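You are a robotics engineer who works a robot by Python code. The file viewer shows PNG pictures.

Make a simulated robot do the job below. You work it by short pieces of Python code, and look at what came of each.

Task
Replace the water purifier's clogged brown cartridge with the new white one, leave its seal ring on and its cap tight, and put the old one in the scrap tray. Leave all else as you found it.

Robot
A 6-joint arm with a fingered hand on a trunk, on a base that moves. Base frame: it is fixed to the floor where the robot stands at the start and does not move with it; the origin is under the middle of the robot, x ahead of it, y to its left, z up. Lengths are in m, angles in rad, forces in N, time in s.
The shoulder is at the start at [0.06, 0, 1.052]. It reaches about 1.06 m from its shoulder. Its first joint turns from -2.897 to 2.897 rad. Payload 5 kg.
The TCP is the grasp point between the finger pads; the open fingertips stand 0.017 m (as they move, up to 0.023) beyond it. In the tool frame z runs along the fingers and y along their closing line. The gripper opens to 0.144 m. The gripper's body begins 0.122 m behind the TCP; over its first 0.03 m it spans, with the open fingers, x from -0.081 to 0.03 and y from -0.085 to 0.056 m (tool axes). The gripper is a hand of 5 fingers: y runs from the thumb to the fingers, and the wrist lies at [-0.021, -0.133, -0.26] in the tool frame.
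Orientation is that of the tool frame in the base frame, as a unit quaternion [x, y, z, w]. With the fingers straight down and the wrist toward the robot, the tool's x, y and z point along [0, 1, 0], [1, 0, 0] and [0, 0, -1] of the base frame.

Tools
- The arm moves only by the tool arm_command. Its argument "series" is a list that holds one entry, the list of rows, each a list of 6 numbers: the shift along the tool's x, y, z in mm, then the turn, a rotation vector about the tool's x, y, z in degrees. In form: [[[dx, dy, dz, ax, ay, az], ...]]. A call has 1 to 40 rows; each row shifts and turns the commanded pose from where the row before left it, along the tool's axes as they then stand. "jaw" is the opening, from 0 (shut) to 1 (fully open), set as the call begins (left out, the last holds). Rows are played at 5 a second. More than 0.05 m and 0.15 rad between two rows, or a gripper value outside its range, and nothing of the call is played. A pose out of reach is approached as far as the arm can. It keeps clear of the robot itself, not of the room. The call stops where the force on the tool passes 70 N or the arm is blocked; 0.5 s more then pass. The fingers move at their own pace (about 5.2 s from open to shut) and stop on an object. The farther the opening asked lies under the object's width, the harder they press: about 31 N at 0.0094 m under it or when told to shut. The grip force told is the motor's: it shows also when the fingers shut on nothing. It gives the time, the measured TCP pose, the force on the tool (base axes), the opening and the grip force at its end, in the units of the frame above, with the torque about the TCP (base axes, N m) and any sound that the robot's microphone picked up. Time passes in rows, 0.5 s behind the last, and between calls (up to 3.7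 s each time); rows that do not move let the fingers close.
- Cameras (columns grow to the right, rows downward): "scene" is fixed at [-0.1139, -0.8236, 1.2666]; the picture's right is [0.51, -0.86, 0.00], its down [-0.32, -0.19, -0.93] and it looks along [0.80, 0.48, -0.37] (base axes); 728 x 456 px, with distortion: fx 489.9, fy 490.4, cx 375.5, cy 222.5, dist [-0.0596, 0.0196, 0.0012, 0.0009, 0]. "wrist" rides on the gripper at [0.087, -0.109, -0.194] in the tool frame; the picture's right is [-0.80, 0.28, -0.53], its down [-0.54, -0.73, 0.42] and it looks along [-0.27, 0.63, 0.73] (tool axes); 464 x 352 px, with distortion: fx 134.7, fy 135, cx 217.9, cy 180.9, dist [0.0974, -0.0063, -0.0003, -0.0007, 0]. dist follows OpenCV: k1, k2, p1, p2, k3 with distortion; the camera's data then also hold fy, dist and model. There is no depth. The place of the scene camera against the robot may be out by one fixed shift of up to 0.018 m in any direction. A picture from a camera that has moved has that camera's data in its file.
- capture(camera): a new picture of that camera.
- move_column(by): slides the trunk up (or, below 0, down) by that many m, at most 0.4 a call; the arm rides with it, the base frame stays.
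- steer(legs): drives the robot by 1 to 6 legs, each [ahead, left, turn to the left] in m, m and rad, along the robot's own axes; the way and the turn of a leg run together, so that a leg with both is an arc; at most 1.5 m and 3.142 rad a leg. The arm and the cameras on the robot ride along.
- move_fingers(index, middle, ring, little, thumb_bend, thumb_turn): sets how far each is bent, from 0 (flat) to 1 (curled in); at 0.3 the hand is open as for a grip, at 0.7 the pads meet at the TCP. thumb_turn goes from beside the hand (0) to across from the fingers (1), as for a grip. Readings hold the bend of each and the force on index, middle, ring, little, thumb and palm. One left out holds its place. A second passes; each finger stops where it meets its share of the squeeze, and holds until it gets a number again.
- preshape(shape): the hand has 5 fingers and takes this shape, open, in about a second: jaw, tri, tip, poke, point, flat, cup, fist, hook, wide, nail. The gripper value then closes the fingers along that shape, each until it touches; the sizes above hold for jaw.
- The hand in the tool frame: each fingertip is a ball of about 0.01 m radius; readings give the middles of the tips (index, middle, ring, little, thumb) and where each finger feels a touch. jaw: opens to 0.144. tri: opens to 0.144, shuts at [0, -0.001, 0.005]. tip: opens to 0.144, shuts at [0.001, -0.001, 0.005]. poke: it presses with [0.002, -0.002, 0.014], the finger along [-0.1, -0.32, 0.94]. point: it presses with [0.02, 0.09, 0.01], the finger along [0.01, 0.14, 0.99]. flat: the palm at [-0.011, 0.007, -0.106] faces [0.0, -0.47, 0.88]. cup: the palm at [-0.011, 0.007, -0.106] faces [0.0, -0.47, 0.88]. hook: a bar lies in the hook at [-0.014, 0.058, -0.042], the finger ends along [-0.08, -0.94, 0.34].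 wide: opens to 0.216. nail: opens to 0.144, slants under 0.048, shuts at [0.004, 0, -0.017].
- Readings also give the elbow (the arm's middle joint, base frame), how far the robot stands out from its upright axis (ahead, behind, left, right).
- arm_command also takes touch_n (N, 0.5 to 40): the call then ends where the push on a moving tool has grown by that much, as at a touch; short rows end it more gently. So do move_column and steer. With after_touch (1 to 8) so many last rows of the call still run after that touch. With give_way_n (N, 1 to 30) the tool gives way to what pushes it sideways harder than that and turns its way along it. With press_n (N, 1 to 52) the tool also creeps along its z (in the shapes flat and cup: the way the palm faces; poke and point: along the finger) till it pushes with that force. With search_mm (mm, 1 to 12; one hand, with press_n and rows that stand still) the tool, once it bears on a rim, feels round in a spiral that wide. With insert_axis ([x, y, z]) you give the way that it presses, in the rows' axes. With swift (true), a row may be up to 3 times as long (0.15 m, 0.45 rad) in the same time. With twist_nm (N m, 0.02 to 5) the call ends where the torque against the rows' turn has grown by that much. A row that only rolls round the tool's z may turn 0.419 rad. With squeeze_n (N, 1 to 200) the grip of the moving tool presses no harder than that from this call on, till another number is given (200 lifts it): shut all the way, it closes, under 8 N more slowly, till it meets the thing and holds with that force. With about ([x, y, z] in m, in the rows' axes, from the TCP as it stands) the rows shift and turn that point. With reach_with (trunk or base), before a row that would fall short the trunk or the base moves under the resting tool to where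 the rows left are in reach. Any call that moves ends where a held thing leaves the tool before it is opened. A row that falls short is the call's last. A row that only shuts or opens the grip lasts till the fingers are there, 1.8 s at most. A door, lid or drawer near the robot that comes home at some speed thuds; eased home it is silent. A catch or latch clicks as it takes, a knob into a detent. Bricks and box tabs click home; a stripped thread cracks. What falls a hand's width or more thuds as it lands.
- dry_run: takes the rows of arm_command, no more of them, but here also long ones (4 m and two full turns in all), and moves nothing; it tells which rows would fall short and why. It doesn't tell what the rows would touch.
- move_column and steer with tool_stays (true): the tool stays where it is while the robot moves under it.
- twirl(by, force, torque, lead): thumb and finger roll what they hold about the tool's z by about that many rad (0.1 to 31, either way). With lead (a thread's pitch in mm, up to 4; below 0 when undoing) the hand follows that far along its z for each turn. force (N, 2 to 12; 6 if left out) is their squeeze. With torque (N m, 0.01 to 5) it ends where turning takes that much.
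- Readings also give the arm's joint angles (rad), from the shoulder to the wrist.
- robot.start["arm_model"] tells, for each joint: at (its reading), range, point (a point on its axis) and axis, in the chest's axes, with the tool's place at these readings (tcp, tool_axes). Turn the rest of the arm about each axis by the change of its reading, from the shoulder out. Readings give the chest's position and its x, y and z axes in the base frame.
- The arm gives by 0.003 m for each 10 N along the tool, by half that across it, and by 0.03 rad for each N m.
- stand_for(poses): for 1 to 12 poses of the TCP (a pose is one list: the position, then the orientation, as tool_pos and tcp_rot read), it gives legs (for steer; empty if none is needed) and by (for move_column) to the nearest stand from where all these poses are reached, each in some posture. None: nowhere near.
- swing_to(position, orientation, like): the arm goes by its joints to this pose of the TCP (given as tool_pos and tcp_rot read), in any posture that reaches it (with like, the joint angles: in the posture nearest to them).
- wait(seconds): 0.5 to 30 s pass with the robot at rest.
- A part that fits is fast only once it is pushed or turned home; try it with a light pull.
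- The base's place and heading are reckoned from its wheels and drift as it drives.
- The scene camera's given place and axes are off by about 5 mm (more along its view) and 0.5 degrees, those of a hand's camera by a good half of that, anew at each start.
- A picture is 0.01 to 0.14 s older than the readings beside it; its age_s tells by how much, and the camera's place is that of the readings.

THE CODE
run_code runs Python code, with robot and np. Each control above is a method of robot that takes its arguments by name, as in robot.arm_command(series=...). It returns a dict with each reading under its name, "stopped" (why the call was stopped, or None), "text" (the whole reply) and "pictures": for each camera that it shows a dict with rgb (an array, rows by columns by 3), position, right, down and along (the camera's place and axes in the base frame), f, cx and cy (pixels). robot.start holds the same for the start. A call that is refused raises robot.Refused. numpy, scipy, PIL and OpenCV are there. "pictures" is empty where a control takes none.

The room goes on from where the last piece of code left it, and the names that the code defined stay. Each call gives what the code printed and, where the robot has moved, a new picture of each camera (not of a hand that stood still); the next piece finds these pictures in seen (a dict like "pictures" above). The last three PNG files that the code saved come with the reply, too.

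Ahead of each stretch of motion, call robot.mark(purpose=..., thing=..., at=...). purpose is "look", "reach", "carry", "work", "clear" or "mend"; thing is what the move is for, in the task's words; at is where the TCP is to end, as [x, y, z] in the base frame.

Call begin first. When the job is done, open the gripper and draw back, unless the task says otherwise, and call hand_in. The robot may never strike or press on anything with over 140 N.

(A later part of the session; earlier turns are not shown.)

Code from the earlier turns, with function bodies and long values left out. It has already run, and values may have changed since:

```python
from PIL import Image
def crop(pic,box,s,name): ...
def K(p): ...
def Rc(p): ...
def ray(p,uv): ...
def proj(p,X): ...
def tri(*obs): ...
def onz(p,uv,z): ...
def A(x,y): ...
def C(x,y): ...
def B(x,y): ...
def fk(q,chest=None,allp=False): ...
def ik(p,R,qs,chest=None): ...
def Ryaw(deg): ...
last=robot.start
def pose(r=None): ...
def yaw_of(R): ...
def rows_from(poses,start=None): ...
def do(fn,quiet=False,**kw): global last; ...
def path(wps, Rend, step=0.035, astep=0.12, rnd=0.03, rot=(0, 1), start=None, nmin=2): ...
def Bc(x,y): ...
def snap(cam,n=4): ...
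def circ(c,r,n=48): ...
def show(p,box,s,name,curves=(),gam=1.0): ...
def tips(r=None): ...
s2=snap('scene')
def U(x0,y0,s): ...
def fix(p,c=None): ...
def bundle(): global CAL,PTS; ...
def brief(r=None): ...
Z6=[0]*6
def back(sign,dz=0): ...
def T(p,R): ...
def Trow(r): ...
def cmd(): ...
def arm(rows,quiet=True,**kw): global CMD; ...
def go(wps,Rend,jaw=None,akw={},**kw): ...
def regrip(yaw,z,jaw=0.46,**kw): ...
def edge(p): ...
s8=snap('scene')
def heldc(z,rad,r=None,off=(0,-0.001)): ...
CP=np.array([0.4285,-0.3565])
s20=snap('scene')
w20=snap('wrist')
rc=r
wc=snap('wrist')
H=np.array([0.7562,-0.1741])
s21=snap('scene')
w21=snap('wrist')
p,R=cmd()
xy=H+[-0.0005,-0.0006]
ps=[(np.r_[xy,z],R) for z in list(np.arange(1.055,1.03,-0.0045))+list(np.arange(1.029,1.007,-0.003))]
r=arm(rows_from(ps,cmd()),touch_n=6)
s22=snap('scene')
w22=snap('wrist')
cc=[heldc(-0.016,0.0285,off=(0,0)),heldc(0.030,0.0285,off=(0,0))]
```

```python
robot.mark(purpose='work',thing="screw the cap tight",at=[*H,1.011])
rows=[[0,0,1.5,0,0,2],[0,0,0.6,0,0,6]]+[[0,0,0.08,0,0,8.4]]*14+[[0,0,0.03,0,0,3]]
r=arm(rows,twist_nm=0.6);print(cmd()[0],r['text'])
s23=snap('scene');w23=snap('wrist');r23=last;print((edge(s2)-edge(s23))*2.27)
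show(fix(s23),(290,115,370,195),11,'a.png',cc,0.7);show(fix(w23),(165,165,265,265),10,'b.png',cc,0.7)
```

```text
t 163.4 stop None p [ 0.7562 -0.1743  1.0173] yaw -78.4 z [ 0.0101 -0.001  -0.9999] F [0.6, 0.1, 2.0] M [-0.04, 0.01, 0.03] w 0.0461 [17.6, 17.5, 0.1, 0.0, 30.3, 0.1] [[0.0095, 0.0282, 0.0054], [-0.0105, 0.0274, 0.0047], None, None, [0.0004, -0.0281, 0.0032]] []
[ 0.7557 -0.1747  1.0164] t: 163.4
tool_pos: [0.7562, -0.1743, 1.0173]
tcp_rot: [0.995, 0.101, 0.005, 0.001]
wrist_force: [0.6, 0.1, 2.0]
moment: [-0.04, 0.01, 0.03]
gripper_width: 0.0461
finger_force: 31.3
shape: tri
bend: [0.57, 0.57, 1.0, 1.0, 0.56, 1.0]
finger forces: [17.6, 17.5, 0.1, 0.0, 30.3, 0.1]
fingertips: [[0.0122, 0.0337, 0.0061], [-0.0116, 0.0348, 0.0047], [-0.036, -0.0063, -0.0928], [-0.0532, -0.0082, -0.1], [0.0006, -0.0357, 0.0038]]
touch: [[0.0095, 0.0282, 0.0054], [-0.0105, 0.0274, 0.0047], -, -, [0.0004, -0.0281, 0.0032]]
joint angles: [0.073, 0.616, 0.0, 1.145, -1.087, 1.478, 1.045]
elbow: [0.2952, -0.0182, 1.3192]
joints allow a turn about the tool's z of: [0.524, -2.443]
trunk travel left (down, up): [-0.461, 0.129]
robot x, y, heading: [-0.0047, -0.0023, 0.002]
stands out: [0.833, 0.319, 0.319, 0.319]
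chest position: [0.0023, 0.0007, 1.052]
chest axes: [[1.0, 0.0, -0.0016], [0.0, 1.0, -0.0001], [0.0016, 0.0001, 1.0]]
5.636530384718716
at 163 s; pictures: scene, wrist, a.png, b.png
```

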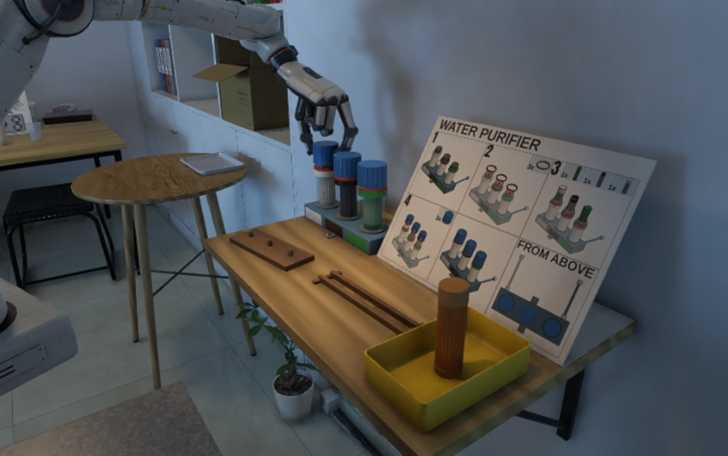

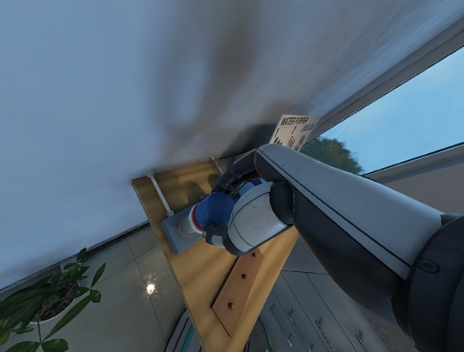

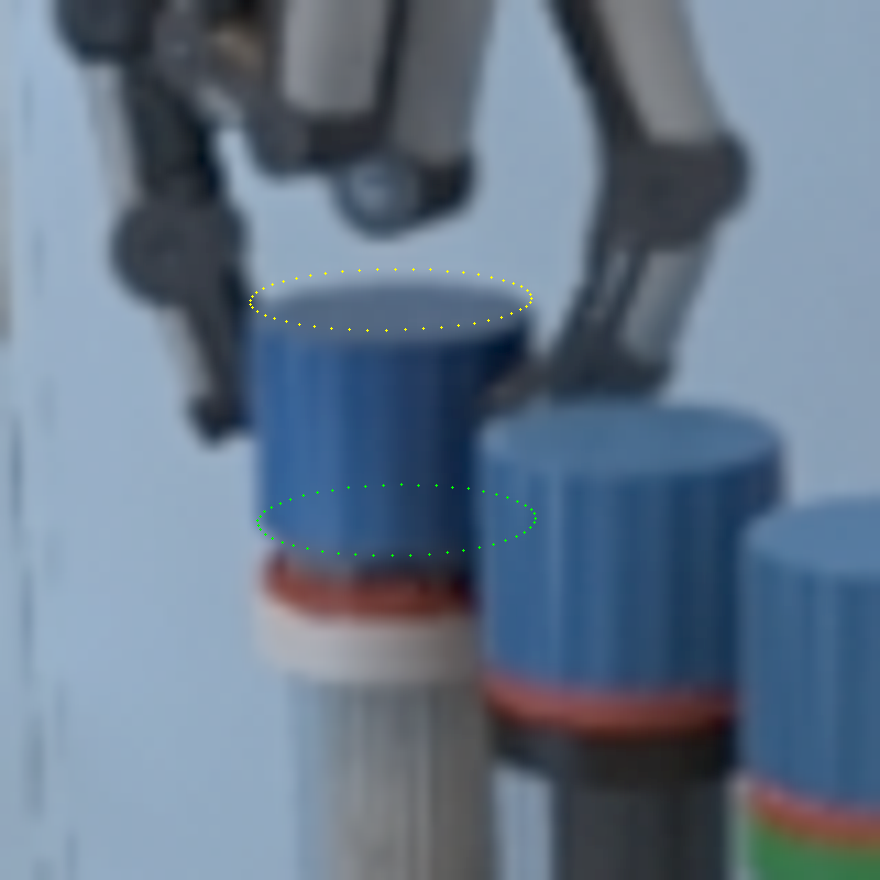

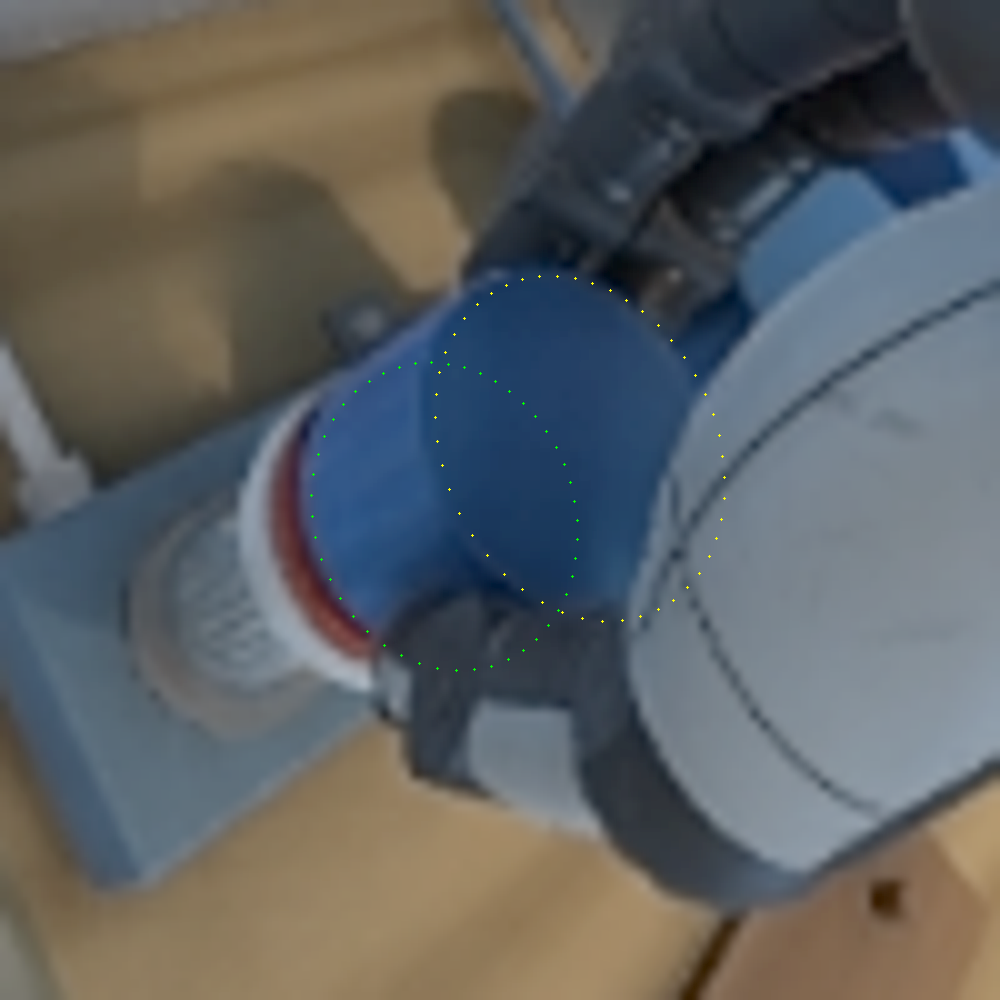

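```python
def topedge(p):
    im=p['rgb'].astype(float)[138:150,321:329,0].mean(1);bg=im[0];i0=np.argmax(im<bg*0.85);lo=im[i0+2]
    th=(bg+lo)/2;i=np.argmax(im<th);return 138+i-1+(im[i-1]-th)/(im[i-1]-im[i])
print('height',(topedge(s2)-topedge(s23))*2.25)
H=np.array([0.7560,-0.1743])
def cw(z,tw=0.7):
    regrip(50,z)
    r=arm([[0,0,0.5,0,0,4]]+[[0,0,0.08,0,0,8.4]]*14+[[0,0,0.03,0,0,4]],twist_nm=tw)
    s=snap('scene',2);print('height',(topedge(s2)-topedge(s))*2.25,(edge(s2)-edge(s))*2.27);return r,s
for z in (1.0175,1.0165,1.0155):
    r,s=cw(z)
    if r['stopped']: break
show(fix(s),(290,115,370,195),11,'a.png',[],0.7)
```

```text
height 7.752507924197431
t 164.9 stop None p [ 0.7558 -0.1741  1.0162] yaw -78.9 z [ 0.002   0.0002 -1.    ] F [0.6, -0.3, 1.13] M [-0.02, -0.03, 0.02] w 0.0673 [0.0, 0.2, 0.1, 0.1, 0.0, 0.0] None []
t 167.5 stop None p [ 0.7565 -0.1751  1.0165] yaw 50.0 z [ 0.0051  0.0024 -1.    ] F [-0.5, 0.2, 0.7] M [0.01, -0.01, 0.0] w 0.0666 [0.0, 0.1, 0.1, 0.1, 0.0, 0.0] None []
t 169.7 stop None p [ 0.7551 -0.1748  1.0155] yaw 49.8 z [-0.0024  0.0051 -1.    ] F [-0.6, -0.45, 0.16] M [-0.02, 0.03, 0.02] w 0.0473 [12.9, 12.8, 0.0, 0.0, 29.8, 0.1] [[0.0088, 0.0271, 0.0047], [-0.0092, 0.0269, 0.0046], None, None, [0.0006, -0.0279, 0.0037]] []
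t 173.2 stop None p [ 0.7574 -0.1726  1.0145] yaw -75.4 z [ 0.0084 -0.003  -1.    ] F [2.4, -3.2, 0.1] M [0.05, 0.02, 0.03] w 0.0463 [15.0, 14.1, 0.1, 0.1, 27.8, 0.1] [[0.0092, 0.0265, 0.0044], [-0.0103, 0.0274, 0.0047], None, None, [0.0006, -0.0284, 0.0039]] []
height 6.254829632661398 4.548267877762531
t 175.4 stop None p [ 0.7561 -0.1744  1.0146] yaw -75.7 z [-0.0015 -0.0042 -1.    ] F [0.53, -0.86, -0.01] M [0.02, 0.0, -0.01] w 0.0663 [0.0, 0.1, 0.1, 0.0, 0.0, 0.0] None []
t 177.9 stop None p [ 0.7572 -0.1734  1.0153] yaw 50.0 z [ 0.005  -0.0039 -1.    ] F [-0.1, -0.5, 0.4] M [0.01, -0.02, 0.05] w 0.0663 [0.0, 0.0, 0.1, 0.0, 0.0, 0.0] None []
t 179.9 stop None p [ 0.7554 -0.1745  1.0153] yaw 49.9 z [ 0.0031 -0.0033 -1.    ] F [0.28, -0.25, -0.11] M [-0.06, 0.02, -0.06] w 0.0458 [12.6, 15.1, 0.0, 0.0, 30.6, 0.0] [[0.0087, 0.0271, 0.0061], [-0.0108, 0.0272, 0.0057], None, None, [0.0003, -0.0283, 0.004]] []
t 183.5 stop None p [ 0.7562 -0.1734  1.0144] yaw -75.6 z [ 0.002   0.0003 -1.    ] F [2.0, -2.6, -0.3] M [0.03, 0.02, 0.07] w 0.0457 [15.6, 15.6, 0.2, 0.0, 27.6, 0.1] [[0.0093, 0.0279, 0.0061], [-0.0098, 0.0269, 0.0053], None, None, [0.001, -0.0282, 0.004]] []
height 4.8647597941629 4.050013348106844
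t 185.8 stop None p [ 0.7563 -0.1734  1.0146] yaw -75.6 z [ 0.  0. -1.] F [0.45, -0.73, 0.05] M [-0.01, 0.01, 0.01] w 0.0664 [0.0, 0.1, 0.0, 0.0, 0.1, 0.1] None []
t 188.4 stop None p [ 0.7556 -0.1723  1.0142] yaw 49.9 z [ 0.0063 -0.0002 -1.    ] F [-0.6, 0.2, 0.1] M [-0.02, 0.01, 0.02] w 0.0663 [0.0, 0.0, 0.0, 0.1, 0.0, 0.0] None []
t 189.9 stop None p [ 0.7559 -0.1755  1.015 ] yaw 49.8 z [ 0.0026  0.0012 -1.    ] F [0.35, 0.14, -0.05] M [-0.03, 0.04, 0.04] w 0.0456 [11.6, 14.8, 0.0, 0.1, 28.7, 0.0] [[0.0091, 0.0273, 0.0059], [-0.0108, 0.0256, 0.006], None, None, [0.0001, -0.0292, 0.0038]] []
t 193.6 stop None p [ 0.7576 -0.175   1.0138] yaw -75.8 z [ 0.0045 -0.0035 -1.    ] F [3.6, -2.1, 1.1] M [0.03, 0.02, 0.03] w 0.0456 [15.4, 16.1, 0.0, 0.0, 28.4, 0.0] [[0.009, 0.0268, 0.0061], [-0.0095, 0.0272, 0.0059], None, None, [0.0017, -0.0298, 0.0038]] []
height 3.728887551306876 3.4144932503829057
at 194 s; pictures: scene, wrist, a.png
```

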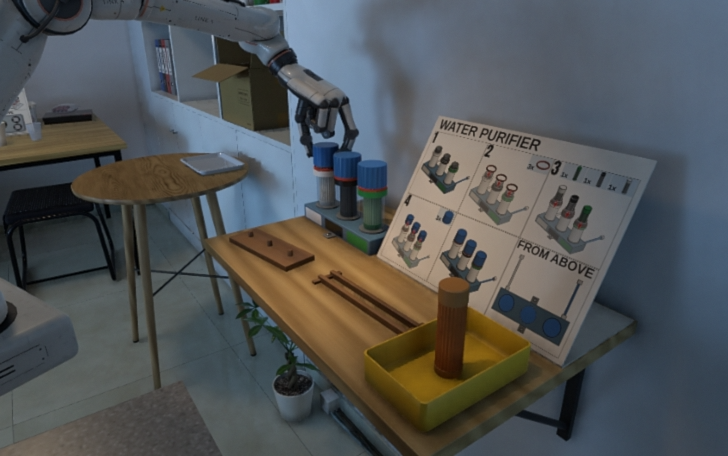

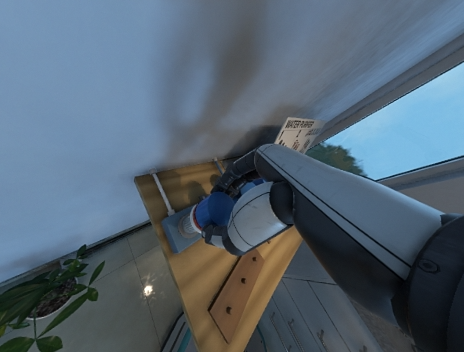

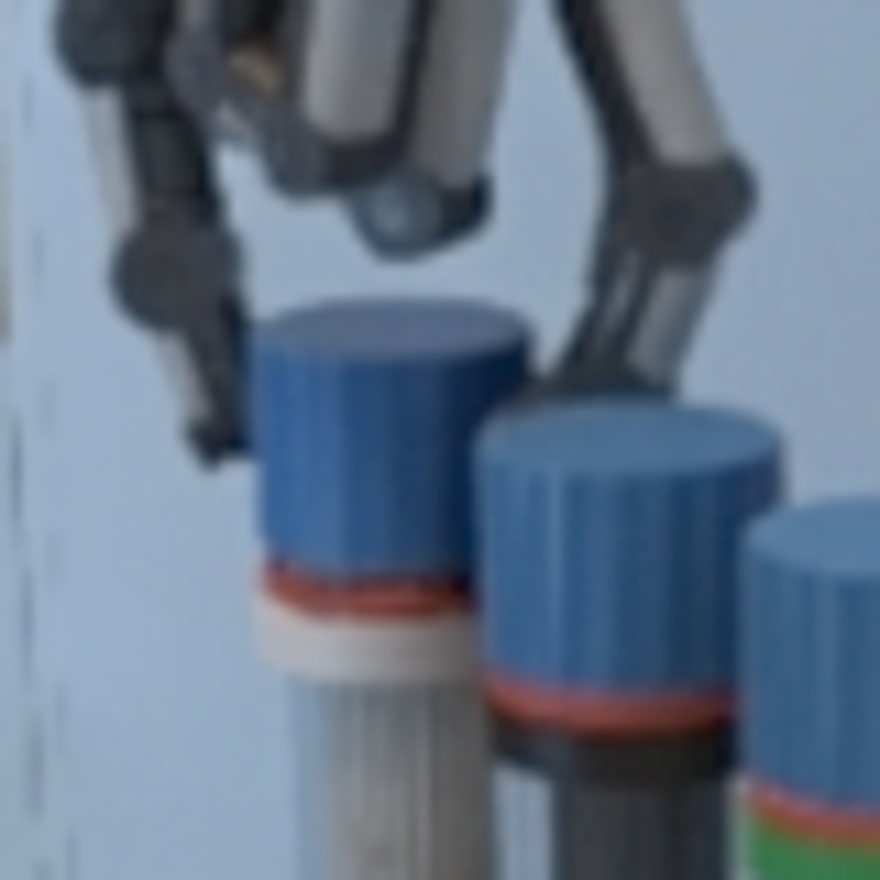

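```python
for z in (1.015,1.0145,1.014):
    r,s=cw(z)
    if r['stopped']: break
show(fix(s),(290,115,370,195),11,'a.png',[],0.7)
```

```text
t 195.9 stop None p [ 0.7576 -0.175   1.0141] yaw -75.8 z [ 0.0025 -0.0037 -1.    ] F [0.84, -0.43, 0.33] M [-0.02, -0.03, 0.02] w 0.0652 [0.0, 0.0, 0.0, 0.0, 0.0, 0.0] None []
t 198.8 stop None p [ 0.7558 -0.1726  1.0148] yaw 49.9 z [ 0.0014  0.0038 -1.    ] F [0.7, 0.3, -0.8] M [0.02, -0.04, -0.03] w 0.0652 [0.0, 0.0, 0.1, 0.0, 0.1, 0.0] None []
t 200.2 stop None p [ 0.7558 -0.1727  1.0144] yaw 49.8 z [-0.0012  0.0026 -1.    ] F [-0.04, 0.35, -0.14] M [-0.02, 0.03, -0.04] w 0.046 [12.1, 16.5, 0.0, 0.1, 29.5, 0.1] [[0.0086, 0.0267, 0.0057], [-0.0102, 0.0272, 0.0058], None, None, [-0.0004, -0.0288, 0.0041]] []
t 203.9 stop None p [ 0.7563 -0.1745  1.0121] yaw -75.9 z [ 0.0022 -0.0017 -1.    ] F [4.3, -2.4, 2.1] M [0.01, 0.05, 0.02] w 0.0456 [15.1, 16.7, 0.1, 0.0, 28.7, 0.0] [[0.0111, 0.0267, 0.0054], [-0.0095, 0.0266, 0.006], None, None, [0.0025, -0.0292, 0.004]] []
height 1.935746560561114 2.4001700941580415
t 206.3 stop None p [ 0.7565 -0.1745  1.0121] yaw -75.9 z [ 0.0025 -0.0037 -1.    ] F [0.85, -0.2, -0.09] M [-0.01, 0.0, -0.03] w 0.0666 [0.0, 0.0, 0.1, 0.0, 0.0, 0.1] None []
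t 209.0 stop None p [ 0.7561 -0.1742  1.0151] yaw 50.1 z [ 0.0056 -0.002  -1.    ] F [-0.3, -0.1, 0.9] M [0.0, -0.03, -0.01] w 0.0665 [0.1, 0.0, 0.1, 0.0, 0.0, 0.0] None []
t 210.5 stop None p [ 0.7561 -0.1743  1.0135] yaw 49.9 z [ 0.0014  0.0038 -1.    ] F [-0.19, -0.2, 0.18] M [-0.03, 0.07, -0.07] w 0.0476 [13.9, 13.5, 0.1, 0.0, 28.9, 0.0] [[0.0111, 0.0274, 0.006], [-0.0096, 0.0268, 0.0053], None, None, [-0.0004, -0.0293, 0.0035]] []
t 214.0 stop None p [ 0.7582 -0.1737  1.0106] yaw -75.6 z [ 0.006   0.0008 -1.    ] F [2.2, -2.0, 1.1] M [-0.03, -0.04, 0.01] w 0.0464 [17.7, 15.8, 0.0, 0.1, 30.4, 0.0] [[0.0109, 0.027, 0.0055], [-0.01, 0.0282, 0.0056], None, None, [-0.001, -0.0276, 0.0039]] []
height 0.37371516412247985 2.1715206149098507
t 216.3 stop None p [ 0.756  -0.1741  1.0112] yaw -75.5 z [-0.0003  0.002  -1.    ] F [0.55, -0.34, 0.47] M [0.03, 0.01, -0.03] w 0.066 [0.0, 0.0, 0.0, 0.0, 0.1, 0.1] None []
t 219.5 stop None p [ 0.7564 -0.1732  1.0114] yaw 49.9 z [ 0.0007  0.0019 -1.    ] F [0.0, -0.5, 1.0] M [-0.05, -0.02, -0.06] w 0.066 [0.0, 0.0, 0.1, 0.0, 0.0, 0.0] None []
t 221.0 stop None p [ 0.7561 -0.1737  1.0112] yaw 49.8 z [-0.0019  0.0007 -1.    ] F [-0.42, -0.06, 0.2] M [-0.05, 0.06, -0.07] w 0.0459 [15.2, 13.1, 0.0, 0.0, 28.9, 0.0] [[0.0108, 0.0247, 0.0057], [-0.0106, 0.0266, 0.005], None, None, [-0.0011, -0.0293, 0.0039]] []
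t 224.6 stop None p [ 0.7568 -0.1753  1.0107] yaw -75.4 z [ 0.0084 -0.003  -1.    ] F [0.9, -4.1, 0.5] M [-0.11, -0.05, 0.02] w 0.0445 [18.7, 14.9, 0.1, 0.0, 27.8, 0.0] [[0.0096, 0.0263, 0.0063], [-0.0114, 0.0276, 0.0047], None, None, [-0.0003, -0.029, 0.0037]] []
Traceback (most recent call last):
  File "code38", line 3, in <module>
    r,s=cw(z)
        ~~^^^
  File "code37", line 10, in cw
    s=snap('scene',2);print('height',(topedge(s2)-topedge(s))*2.25,(edge(s2)-edge(s))*2.27);return r,s
                                                  ~~~~~~~^^^
  File "code37", line 3, in topedge
    im=p['rgb'].astype(float)[138:150,321:329,0].mean(1);bg=im[0];i0=np.argmax(im<bg*0.85);lo=im[i0+2]
                                                                                              ~~^^^^^^
IndexError: index 12 is out of bounds for axis 0 with size 12
at 225 s; pictures: scene, wrist
```

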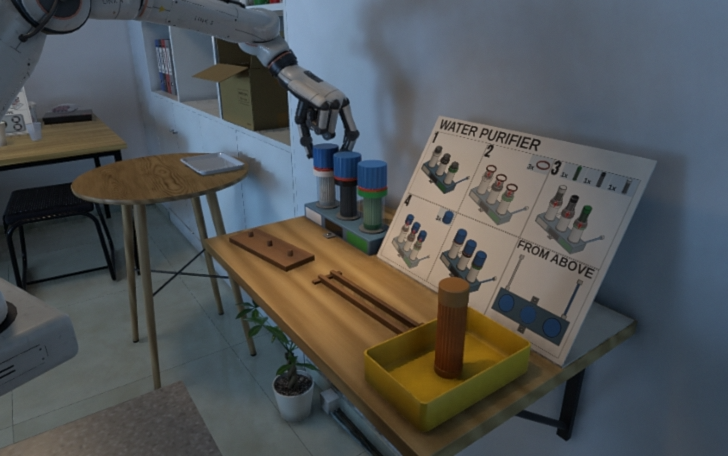

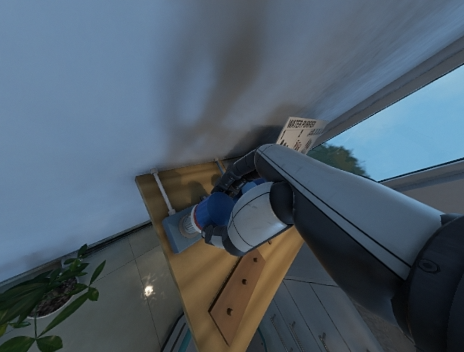

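```python
s24=snap('scene');print((edge(s2)-edge(s24))*2.27)
regrip(48,1.013)
r=arm([[0,0,0.3,0,0,4]]+[[0,0,0.05,0,0,6]]*19+[[0,0,0.03,0,0,3]],twist_nm=0.5);print(r['text'])
s25=snap('scene');print((edge(s2)-edge(s25))*2.27)
def strip(ps,name):
    ims=[np.array(Image.fromarray(p['rgb']).crop((306,136,342,182)).resize((360,460),Image.BICUBIC)) for p in ps]
    Image.fromarray((255*(np.hstack(ims)/255)**.7).astype(np.uint8)).save(name)
strip((s2,s24,s25),'a.png')
```

```text
1.782316432586248
t 226.7 stop None p [ 0.7575 -0.1752  1.0094] yaw -75.4 z [-0.002  -0.0003 -1.    ] F [0.63, -0.85, 0.4] M [0.0, -0.01, -0.02] w 0.0663 [0.0, 0.1, 0.0, 0.1, 0.0, 0.0] None []
t 229.7 stop None p [ 0.7572 -0.1751  1.0099] yaw 47.5 z [-0.0019  0.0007 -1.    ] F [-1.3, 0.7, 0.3] M [0.02, 0.0, 0.01] w 0.0662 [0.0, 0.0, 0.0, 0.1, 0.0, 0.0] None []
t 231.2 stop None p [ 0.7568 -0.1746  1.0103] yaw 47.5 z [-0.0037  0.0014 -1.    ] F [-0.05, 0.1, -0.08] M [-0.04, 0.04, -0.04] w 0.0467 [14.0, 12.3, 0.0, 0.1, 28.5, 0.0] [[0.01, 0.025, 0.0055], [-0.0089, 0.027, 0.0051], None, None, [-0.0007, -0.0288, 0.0042]] []
t 235.8 stop None p [ 0.7578 -0.1738  1.0097] yaw -73.2 z [ 0.0037  0.0026 -1.    ] F [-0.4, -4.0, 1.5] M [-0.02, 0.01, 0.03] w 0.0452 [17.0, 13.7, 0.1, 0.0, 27.7, 0.0] [[0.0096, 0.0261, 0.0065], [-0.01, 0.027, 0.0041], None, None, [0.0002, -0.0293, 0.0034]] []
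t: 235.8
tool_pos: [0.7578, -0.1738, 1.0097]
tcp_rot: [0.989, 0.146, 0.002, -0.001]
wrist_force: [-0.4, -4.0, 1.5]
moment: [-0.02, 0.01, 0.03]
gripper_width: 0.0452
finger_force: 30.9
shape: tri
bend: [0.57, 0.57, 1.0, 1.0, 0.56, 1.0]
finger forces: [17.0, 13.7, 0.1, 0.0, 27.7, 0.0]
fingertips: [[0.0126, 0.0325, 0.0058], [-0.0132, 0.0327, 0.0046], [-0.0356, -0.0055, -0.0935], [-0.0528, -0.007, -0.0999], [0.0001, -0.0357, 0.0038]]
touch: [[0.0096, 0.0261, 0.0065], [-0.01, 0.027, 0.0041], -, -, [0.0002, -0.0293, 0.0034]]
joint angles: [0.086, 0.586, 0.0, 1.211, -1.038, 1.367, 1.023]
elbow: [0.2907, -0.0197, 1.3247]
joints allow a turn about the tool's z of: [0.698, -2.443]
trunk travel left (down, up): [-0.461, 0.129]
robot x, y, heading: [-0.0047, -0.0023, 0.002]
stands out: [0.821, 0.319, 0.319, 0.319]
chest position: [0.0017, -0.0007, 1.053]
chest axes: [[1.0, -0.0001, -0.0016], [0.0001, 1.0, 0.0003], [0.0016, -0.0003, 1.0]]
0.7199582090368134
at 236 s; pictures: scene, wrist, a.png
```

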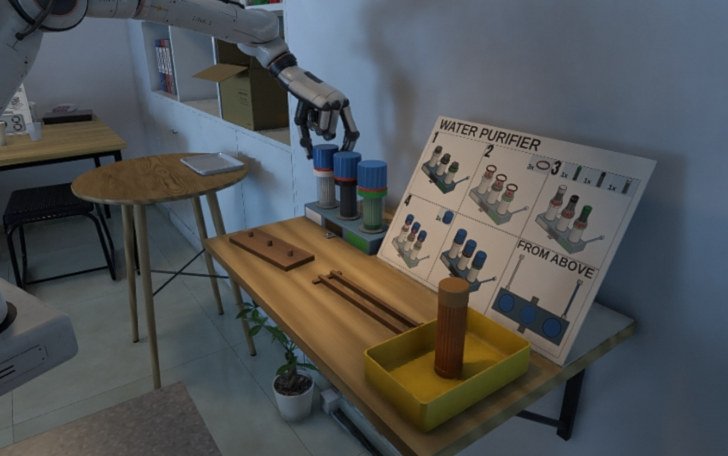

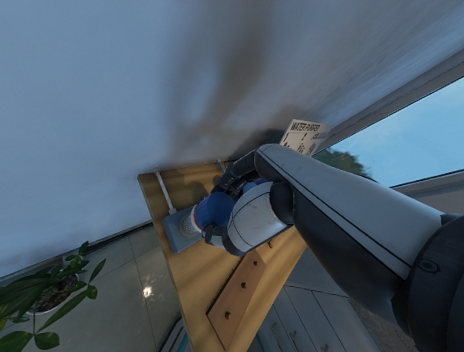

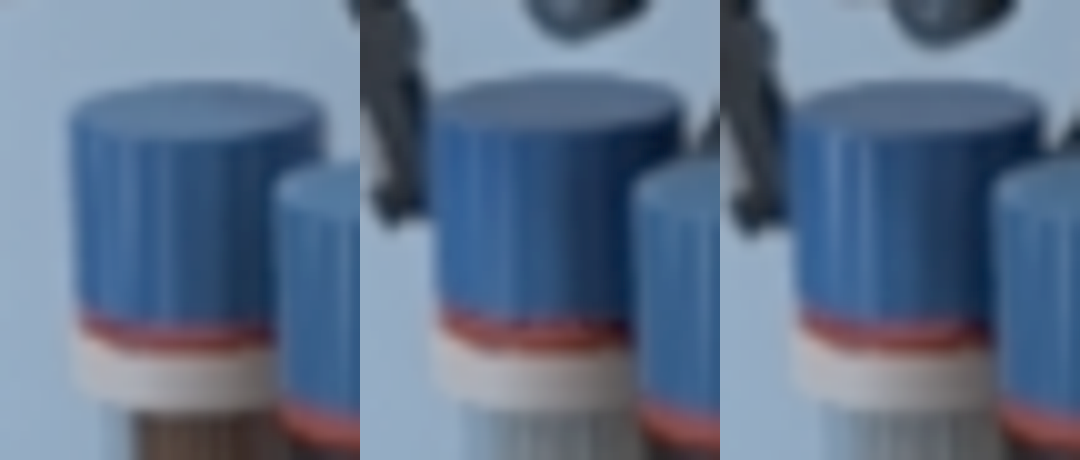

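```python
regrip(47,1.0135)
r=arm([[0,0,0.3,0,0,4]]+[[0,0,0.03,0,0,4]]*29,twist_nm=0.7);print(r['text'])
s26=snap('scene');print((edge(s2)-edge(s26))*2.27)
strip((s2,s25,s26),'a.png')
```

```text
t 238.1 stop None p [ 0.7575 -0.1738  1.0099] yaw -73.2 z [ 0.0034  0.0045 -1.    ] F [0.5, -0.57, 0.3] M [-0.04, -0.03, 0.0] w 0.0659 [0.0, 0.0, 0.0, 0.1, 0.0, 0.0] None []
t 240.7 stop None p [ 0.7576 -0.1736  1.011 ] yaw 46.8 z [ 0.0037 -0.0015 -1.    ] F [0.1, -0.4, 0.2] M [0.04, 0.0, 0.01] w 0.0658 [0.0, 0.0, 0.0, 0.0, 0.0, 0.0] None []
t 242.2 stop None p [ 0.7577 -0.1734  1.0099] yaw 46.9 z [-0.0019  0.0007 -1.    ] F [-0.15, 0.21, -0.03] M [0.0, -0.03, -0.05] w 0.046 [13.6, 14.3, 0.0, 0.0, 28.9, 0.0] [[0.0105, 0.0262, 0.0056], [-0.0087, 0.0254, 0.0052], None, None, [0.0015, -0.0291, 0.0038]] []
t 248.4 stop stopped in row 27: the torque grew by the amount asked; the commanded pose is now the measured one p [ 0.7587 -0.173   1.0093] yaw -56.0 z [ 0.01   -0.0053 -0.9999] F [0.7, -2.3, 0.2] M [0.01, 0.0, 0.64] w 0.0443 [18.4, 14.6, 0.0, 0.1, 29.4, 0.0] [[0.0088, 0.0255, 0.0063], [-0.0097, 0.0271, 0.0061], None, None, [-0.002, -0.03, 0.0036]] []
t: 248.4
tool_pos: [0.7587, -0.173, 1.0093]
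tcp_rot: [0.956, 0.292, 0.004, 0.004]
wrist_force: [0.7, -2.3, 0.2]
moment: [0.01, 0.0, 0.64]
gripper_width: 0.0443
finger_force: 31.5
shape: tri
bend: [0.58, 0.57, 1.0, 1.0, 0.6, 1.0]
finger forces: [18.4, 14.6, 0.0, 0.1, 29.4, 0.0]
fingertips: [[0.0126, 0.0316, 0.0052], [-0.0127, 0.0345, 0.0061], [-0.0368, -0.0064, -0.094], [-0.0533, -0.0073, -0.0994], [-0.0029, -0.0354, 0.0045]]
touch: [[0.0088, 0.0255, 0.0063], [-0.0097, 0.0271, 0.0061], -, -, [-0.002, -0.03, 0.0036]]
joint angles: [0.12, 0.492, 0.0, 1.358, -0.904, 1.075, 0.857]
elbow: [0.2605, -0.026, 1.3449]
joints allow a turn about the tool's z of: [0.873, -2.094]
trunk travel left (down, up): [-0.461, 0.129]
robot x, y, heading: [-0.0048, -0.0023, 0.002]
stands out: [0.821, 0.319, 0.319, 0.319]
chest position: [0.0018, -0.0005, 1.053]
chest axes: [[1.0, -0.0001, -0.0017], [0.0001, 1.0, 0.0001], [0.0017, -0.0001, 1.0]]
stopped in row 27: the torque grew by the amount asked; the commanded pose is now the measured one
0.3471780604061624
at 248 s; pictures: scene, wrist, a.png
```

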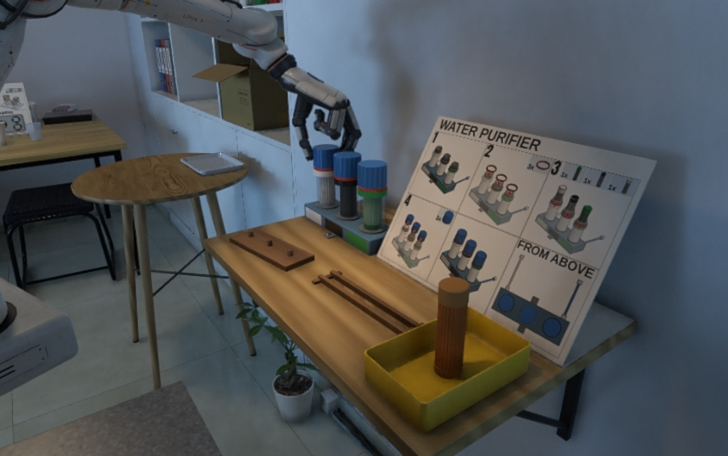

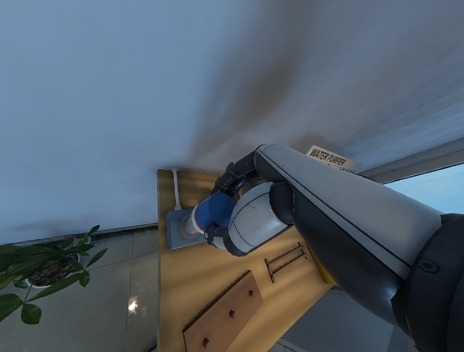

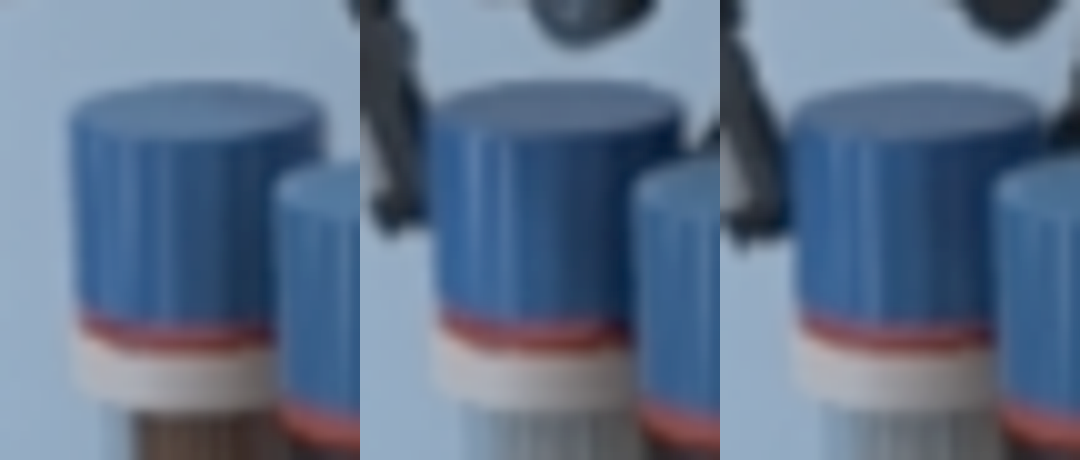

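```python
CMD=T(*pose())
r=arm([[0,0,0,0,0,1.5]]*8,twist_nm=0.35);print(r['text'])
s27=snap('scene');print((edge(s2)-edge(s27))*2.27)
strip((s2,s26,s27),'a.png')
for s in (s2,s26,s27): print(s['rgb'][153:163,314:333,2].mean(0).round())
```

```text
t 249.7 stop stopped in row 4: the torque grew by the amount asked; the commanded pose is now the measured one p [ 0.7584 -0.1732  1.0091] yaw -58.3 z [ 0.0099 -0.0055 -0.9999] F [-0.6, -2.6, 1.1] M [-0.01, 0.01, 0.79] w 0.0445 [19.1, 14.6, 0.0, 0.0, 30.8, 0.1] [[0.0091, 0.0265, 0.0058], [-0.01, 0.027, 0.0064], None, None, [-0.002, -0.0283, 0.0028]] []
t: 249.7
tool_pos: [0.7584, -0.1732, 1.0091]
tcp_rot: [0.962, 0.273, 0.004, 0.004]
wrist_force: [-0.6, -2.6, 1.1]
moment: [-0.01, 0.01, 0.79]
gripper_width: 0.0445
finger_force: 31.3
shape: tri
bend: [0.58, 0.57, 1.0, 1.0, 0.6, 1.0]
finger forces: [19.1, 14.6, 0.0, 0.0, 30.8, 0.1]
fingertips: [[0.0126, 0.0316, 0.0052], [-0.0127, 0.0345, 0.0061], [-0.0368, -0.0064, -0.094], [-0.0533, -0.0073, -0.0994], [-0.0016, -0.0355, 0.0045]]
touch: [[0.0091, 0.0265, 0.0058], [-0.01, 0.027, 0.0064], -, -, [-0.002, -0.0283, 0.0028]]
joint angles: [0.115, 0.504, 0.0, 1.34, -0.927, 1.114, 0.885]
elbow: [0.2658, -0.0199, 1.3436]
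joints allow a turn about the tool's z of: [0.873, -2.094]
trunk travel left (down, up): [-0.461, 0.129]
robot x, y, heading: [-0.0047, -0.0023, 0.002]
stands out: [0.819, 0.319, 0.319, 0.319]
chest position: [0.0015, -0.0006, 1.053]
chest axes: [[1.0, -0.0001, -0.0013], [0.0001, 1.0, 0.0002], [0.0013, -0.0002, 1.0]]
stopped in row 4: the torque grew by the amount asked; the commanded pose is now the measured one
0.2967457904925573
[114. 115. 121. 119. 124. 117. 102. 104. 108.  94.  84.  81.  81.  75.  65.  57.  56.  56.  57.]
[108. 113. 114. 120. 118. 112. 121. 113.  94.  86.  85.  82.  73.  63.  60.  61.  56.  53.  57.]
[108. 112. 115. 124. 116. 116. 126. 107.  93.  90.  89.  82.  71.  63.  62.  58.  53.  51.  56.]
at 250 s; pictures: scene, wrist, a.png
```

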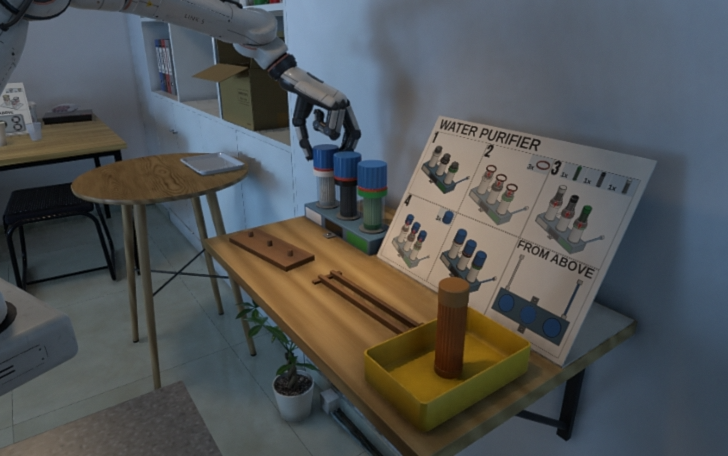

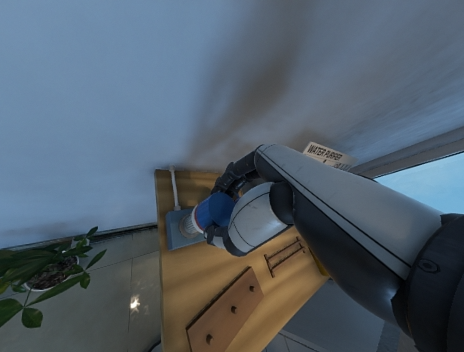

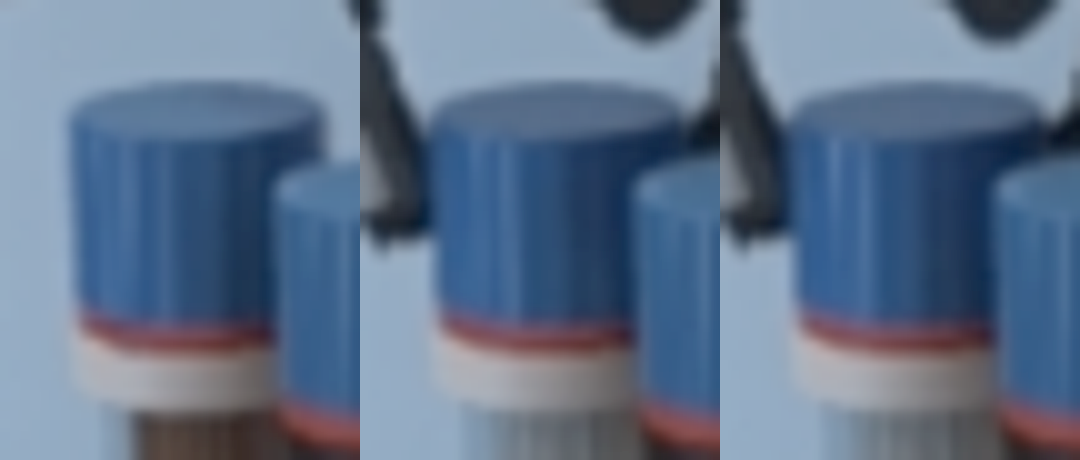

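```python
CMD=T(*pose())
robot.mark(purpose='clear',thing="the tightened cap",at=[0.55,-0.2,1.17])
r=arm([Z6],jaw=0.5)
assert r['gripper_width']>0.06
p,R=cmd()
ps=[(p+[0,0,dz],R) for dz in (0.012,0.035)]
ps+=path([[*p[:2],1.13],[0.55,-0.2,1.17]],Ryaw(-40),start=ps[-1],step=0.036,rnd=0.05)[1:]
r=arm(rows_from(ps,cmd()),jaw=1.0)
s28=snap('scene');w28=snap('wrist')
show(s28,(280,120,420,270),7,'a.png',[],0.7)
d=np.abs(s28['rgb'].astype(float)*s2['rgb'][300:].mean()/s28['rgb'][300:].mean()-s2['rgb']).max(2)
Image.fromarray(np.clip(d*5,0,255).astype(np.uint8)).save('b.png');strip((s2,s28),'c.png');print((edge(s2)-edge(s28))*2.27,(topedge(s2)-topedge(s28))*2.25)
```

```text
t 251.6 stop None p [ 0.7589 -0.1729  1.0092] yaw -59.7 z [ 0.0079 -0.0062 -0.9999] F [-0.11, -0.76, 0.39] M [0.03, 0.02, 0.0] w 0.0721 [0.0, 0.0, 0.1, 0.0, 0.0, 0.0] None []
t 254.7 stop None p [ 0.5502 -0.1959  1.1712] yaw -41.3 z [-0.0045  0.0002 -1.    ] F [0.0, 0.7, 0.9] M [-0.04, -0.01, 0.0] w 0.1366 [0.0, 0.0, 0.1, 0.0, 0.1, 0.0] None []
0.18057131049998104 0.004078890482844599
at 256 s; pictures: scene, wrist, a.png, b.png, c.png
```

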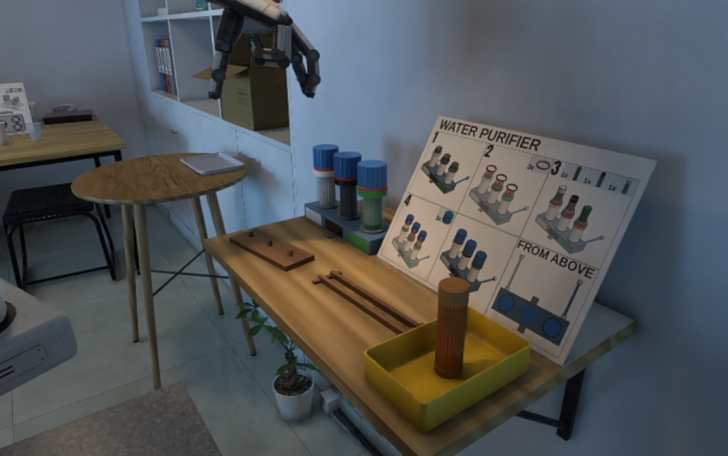

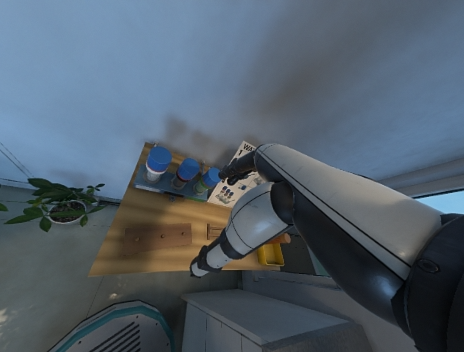

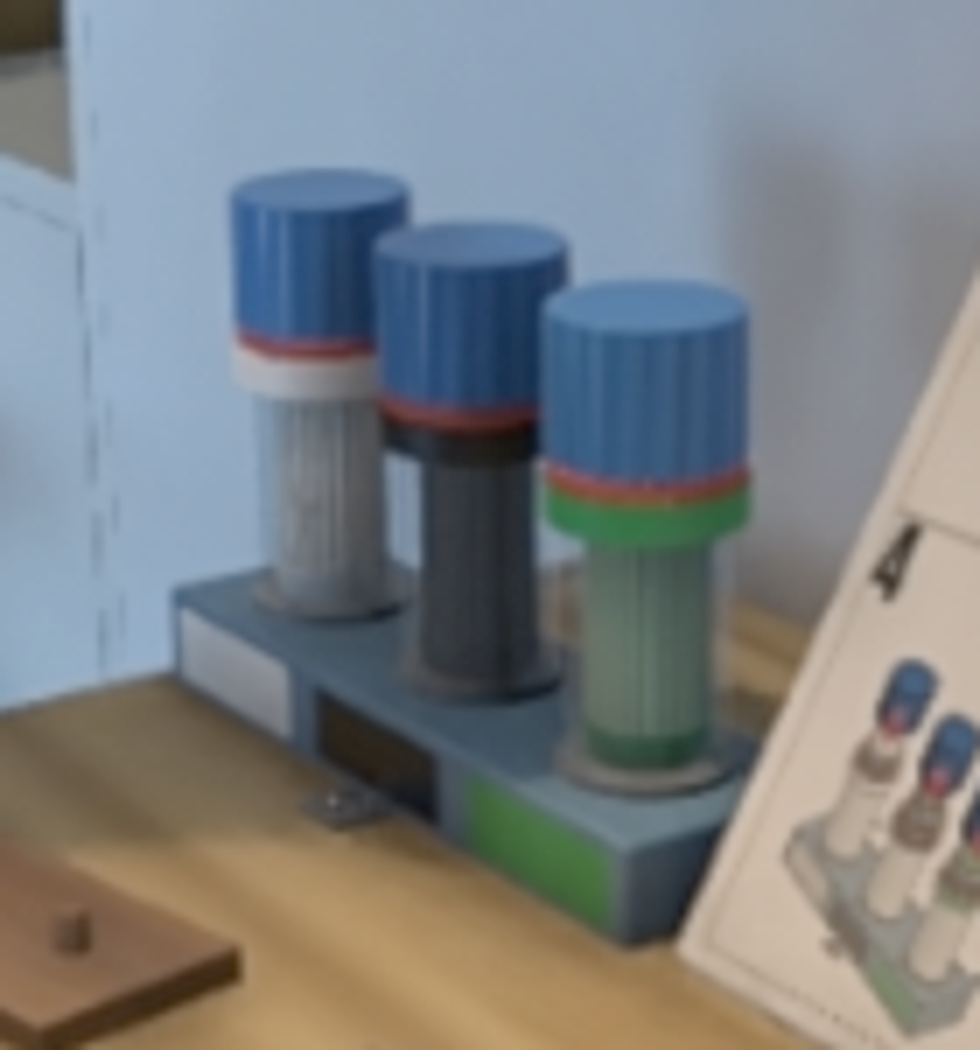

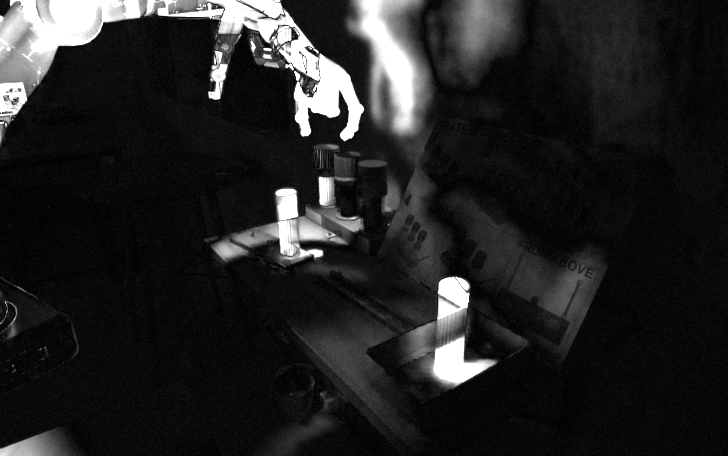

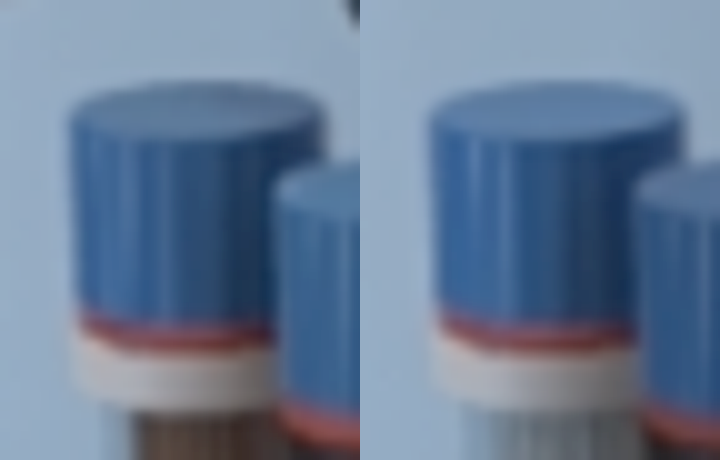

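Request:
hand_in()

```text
Handed in.
```

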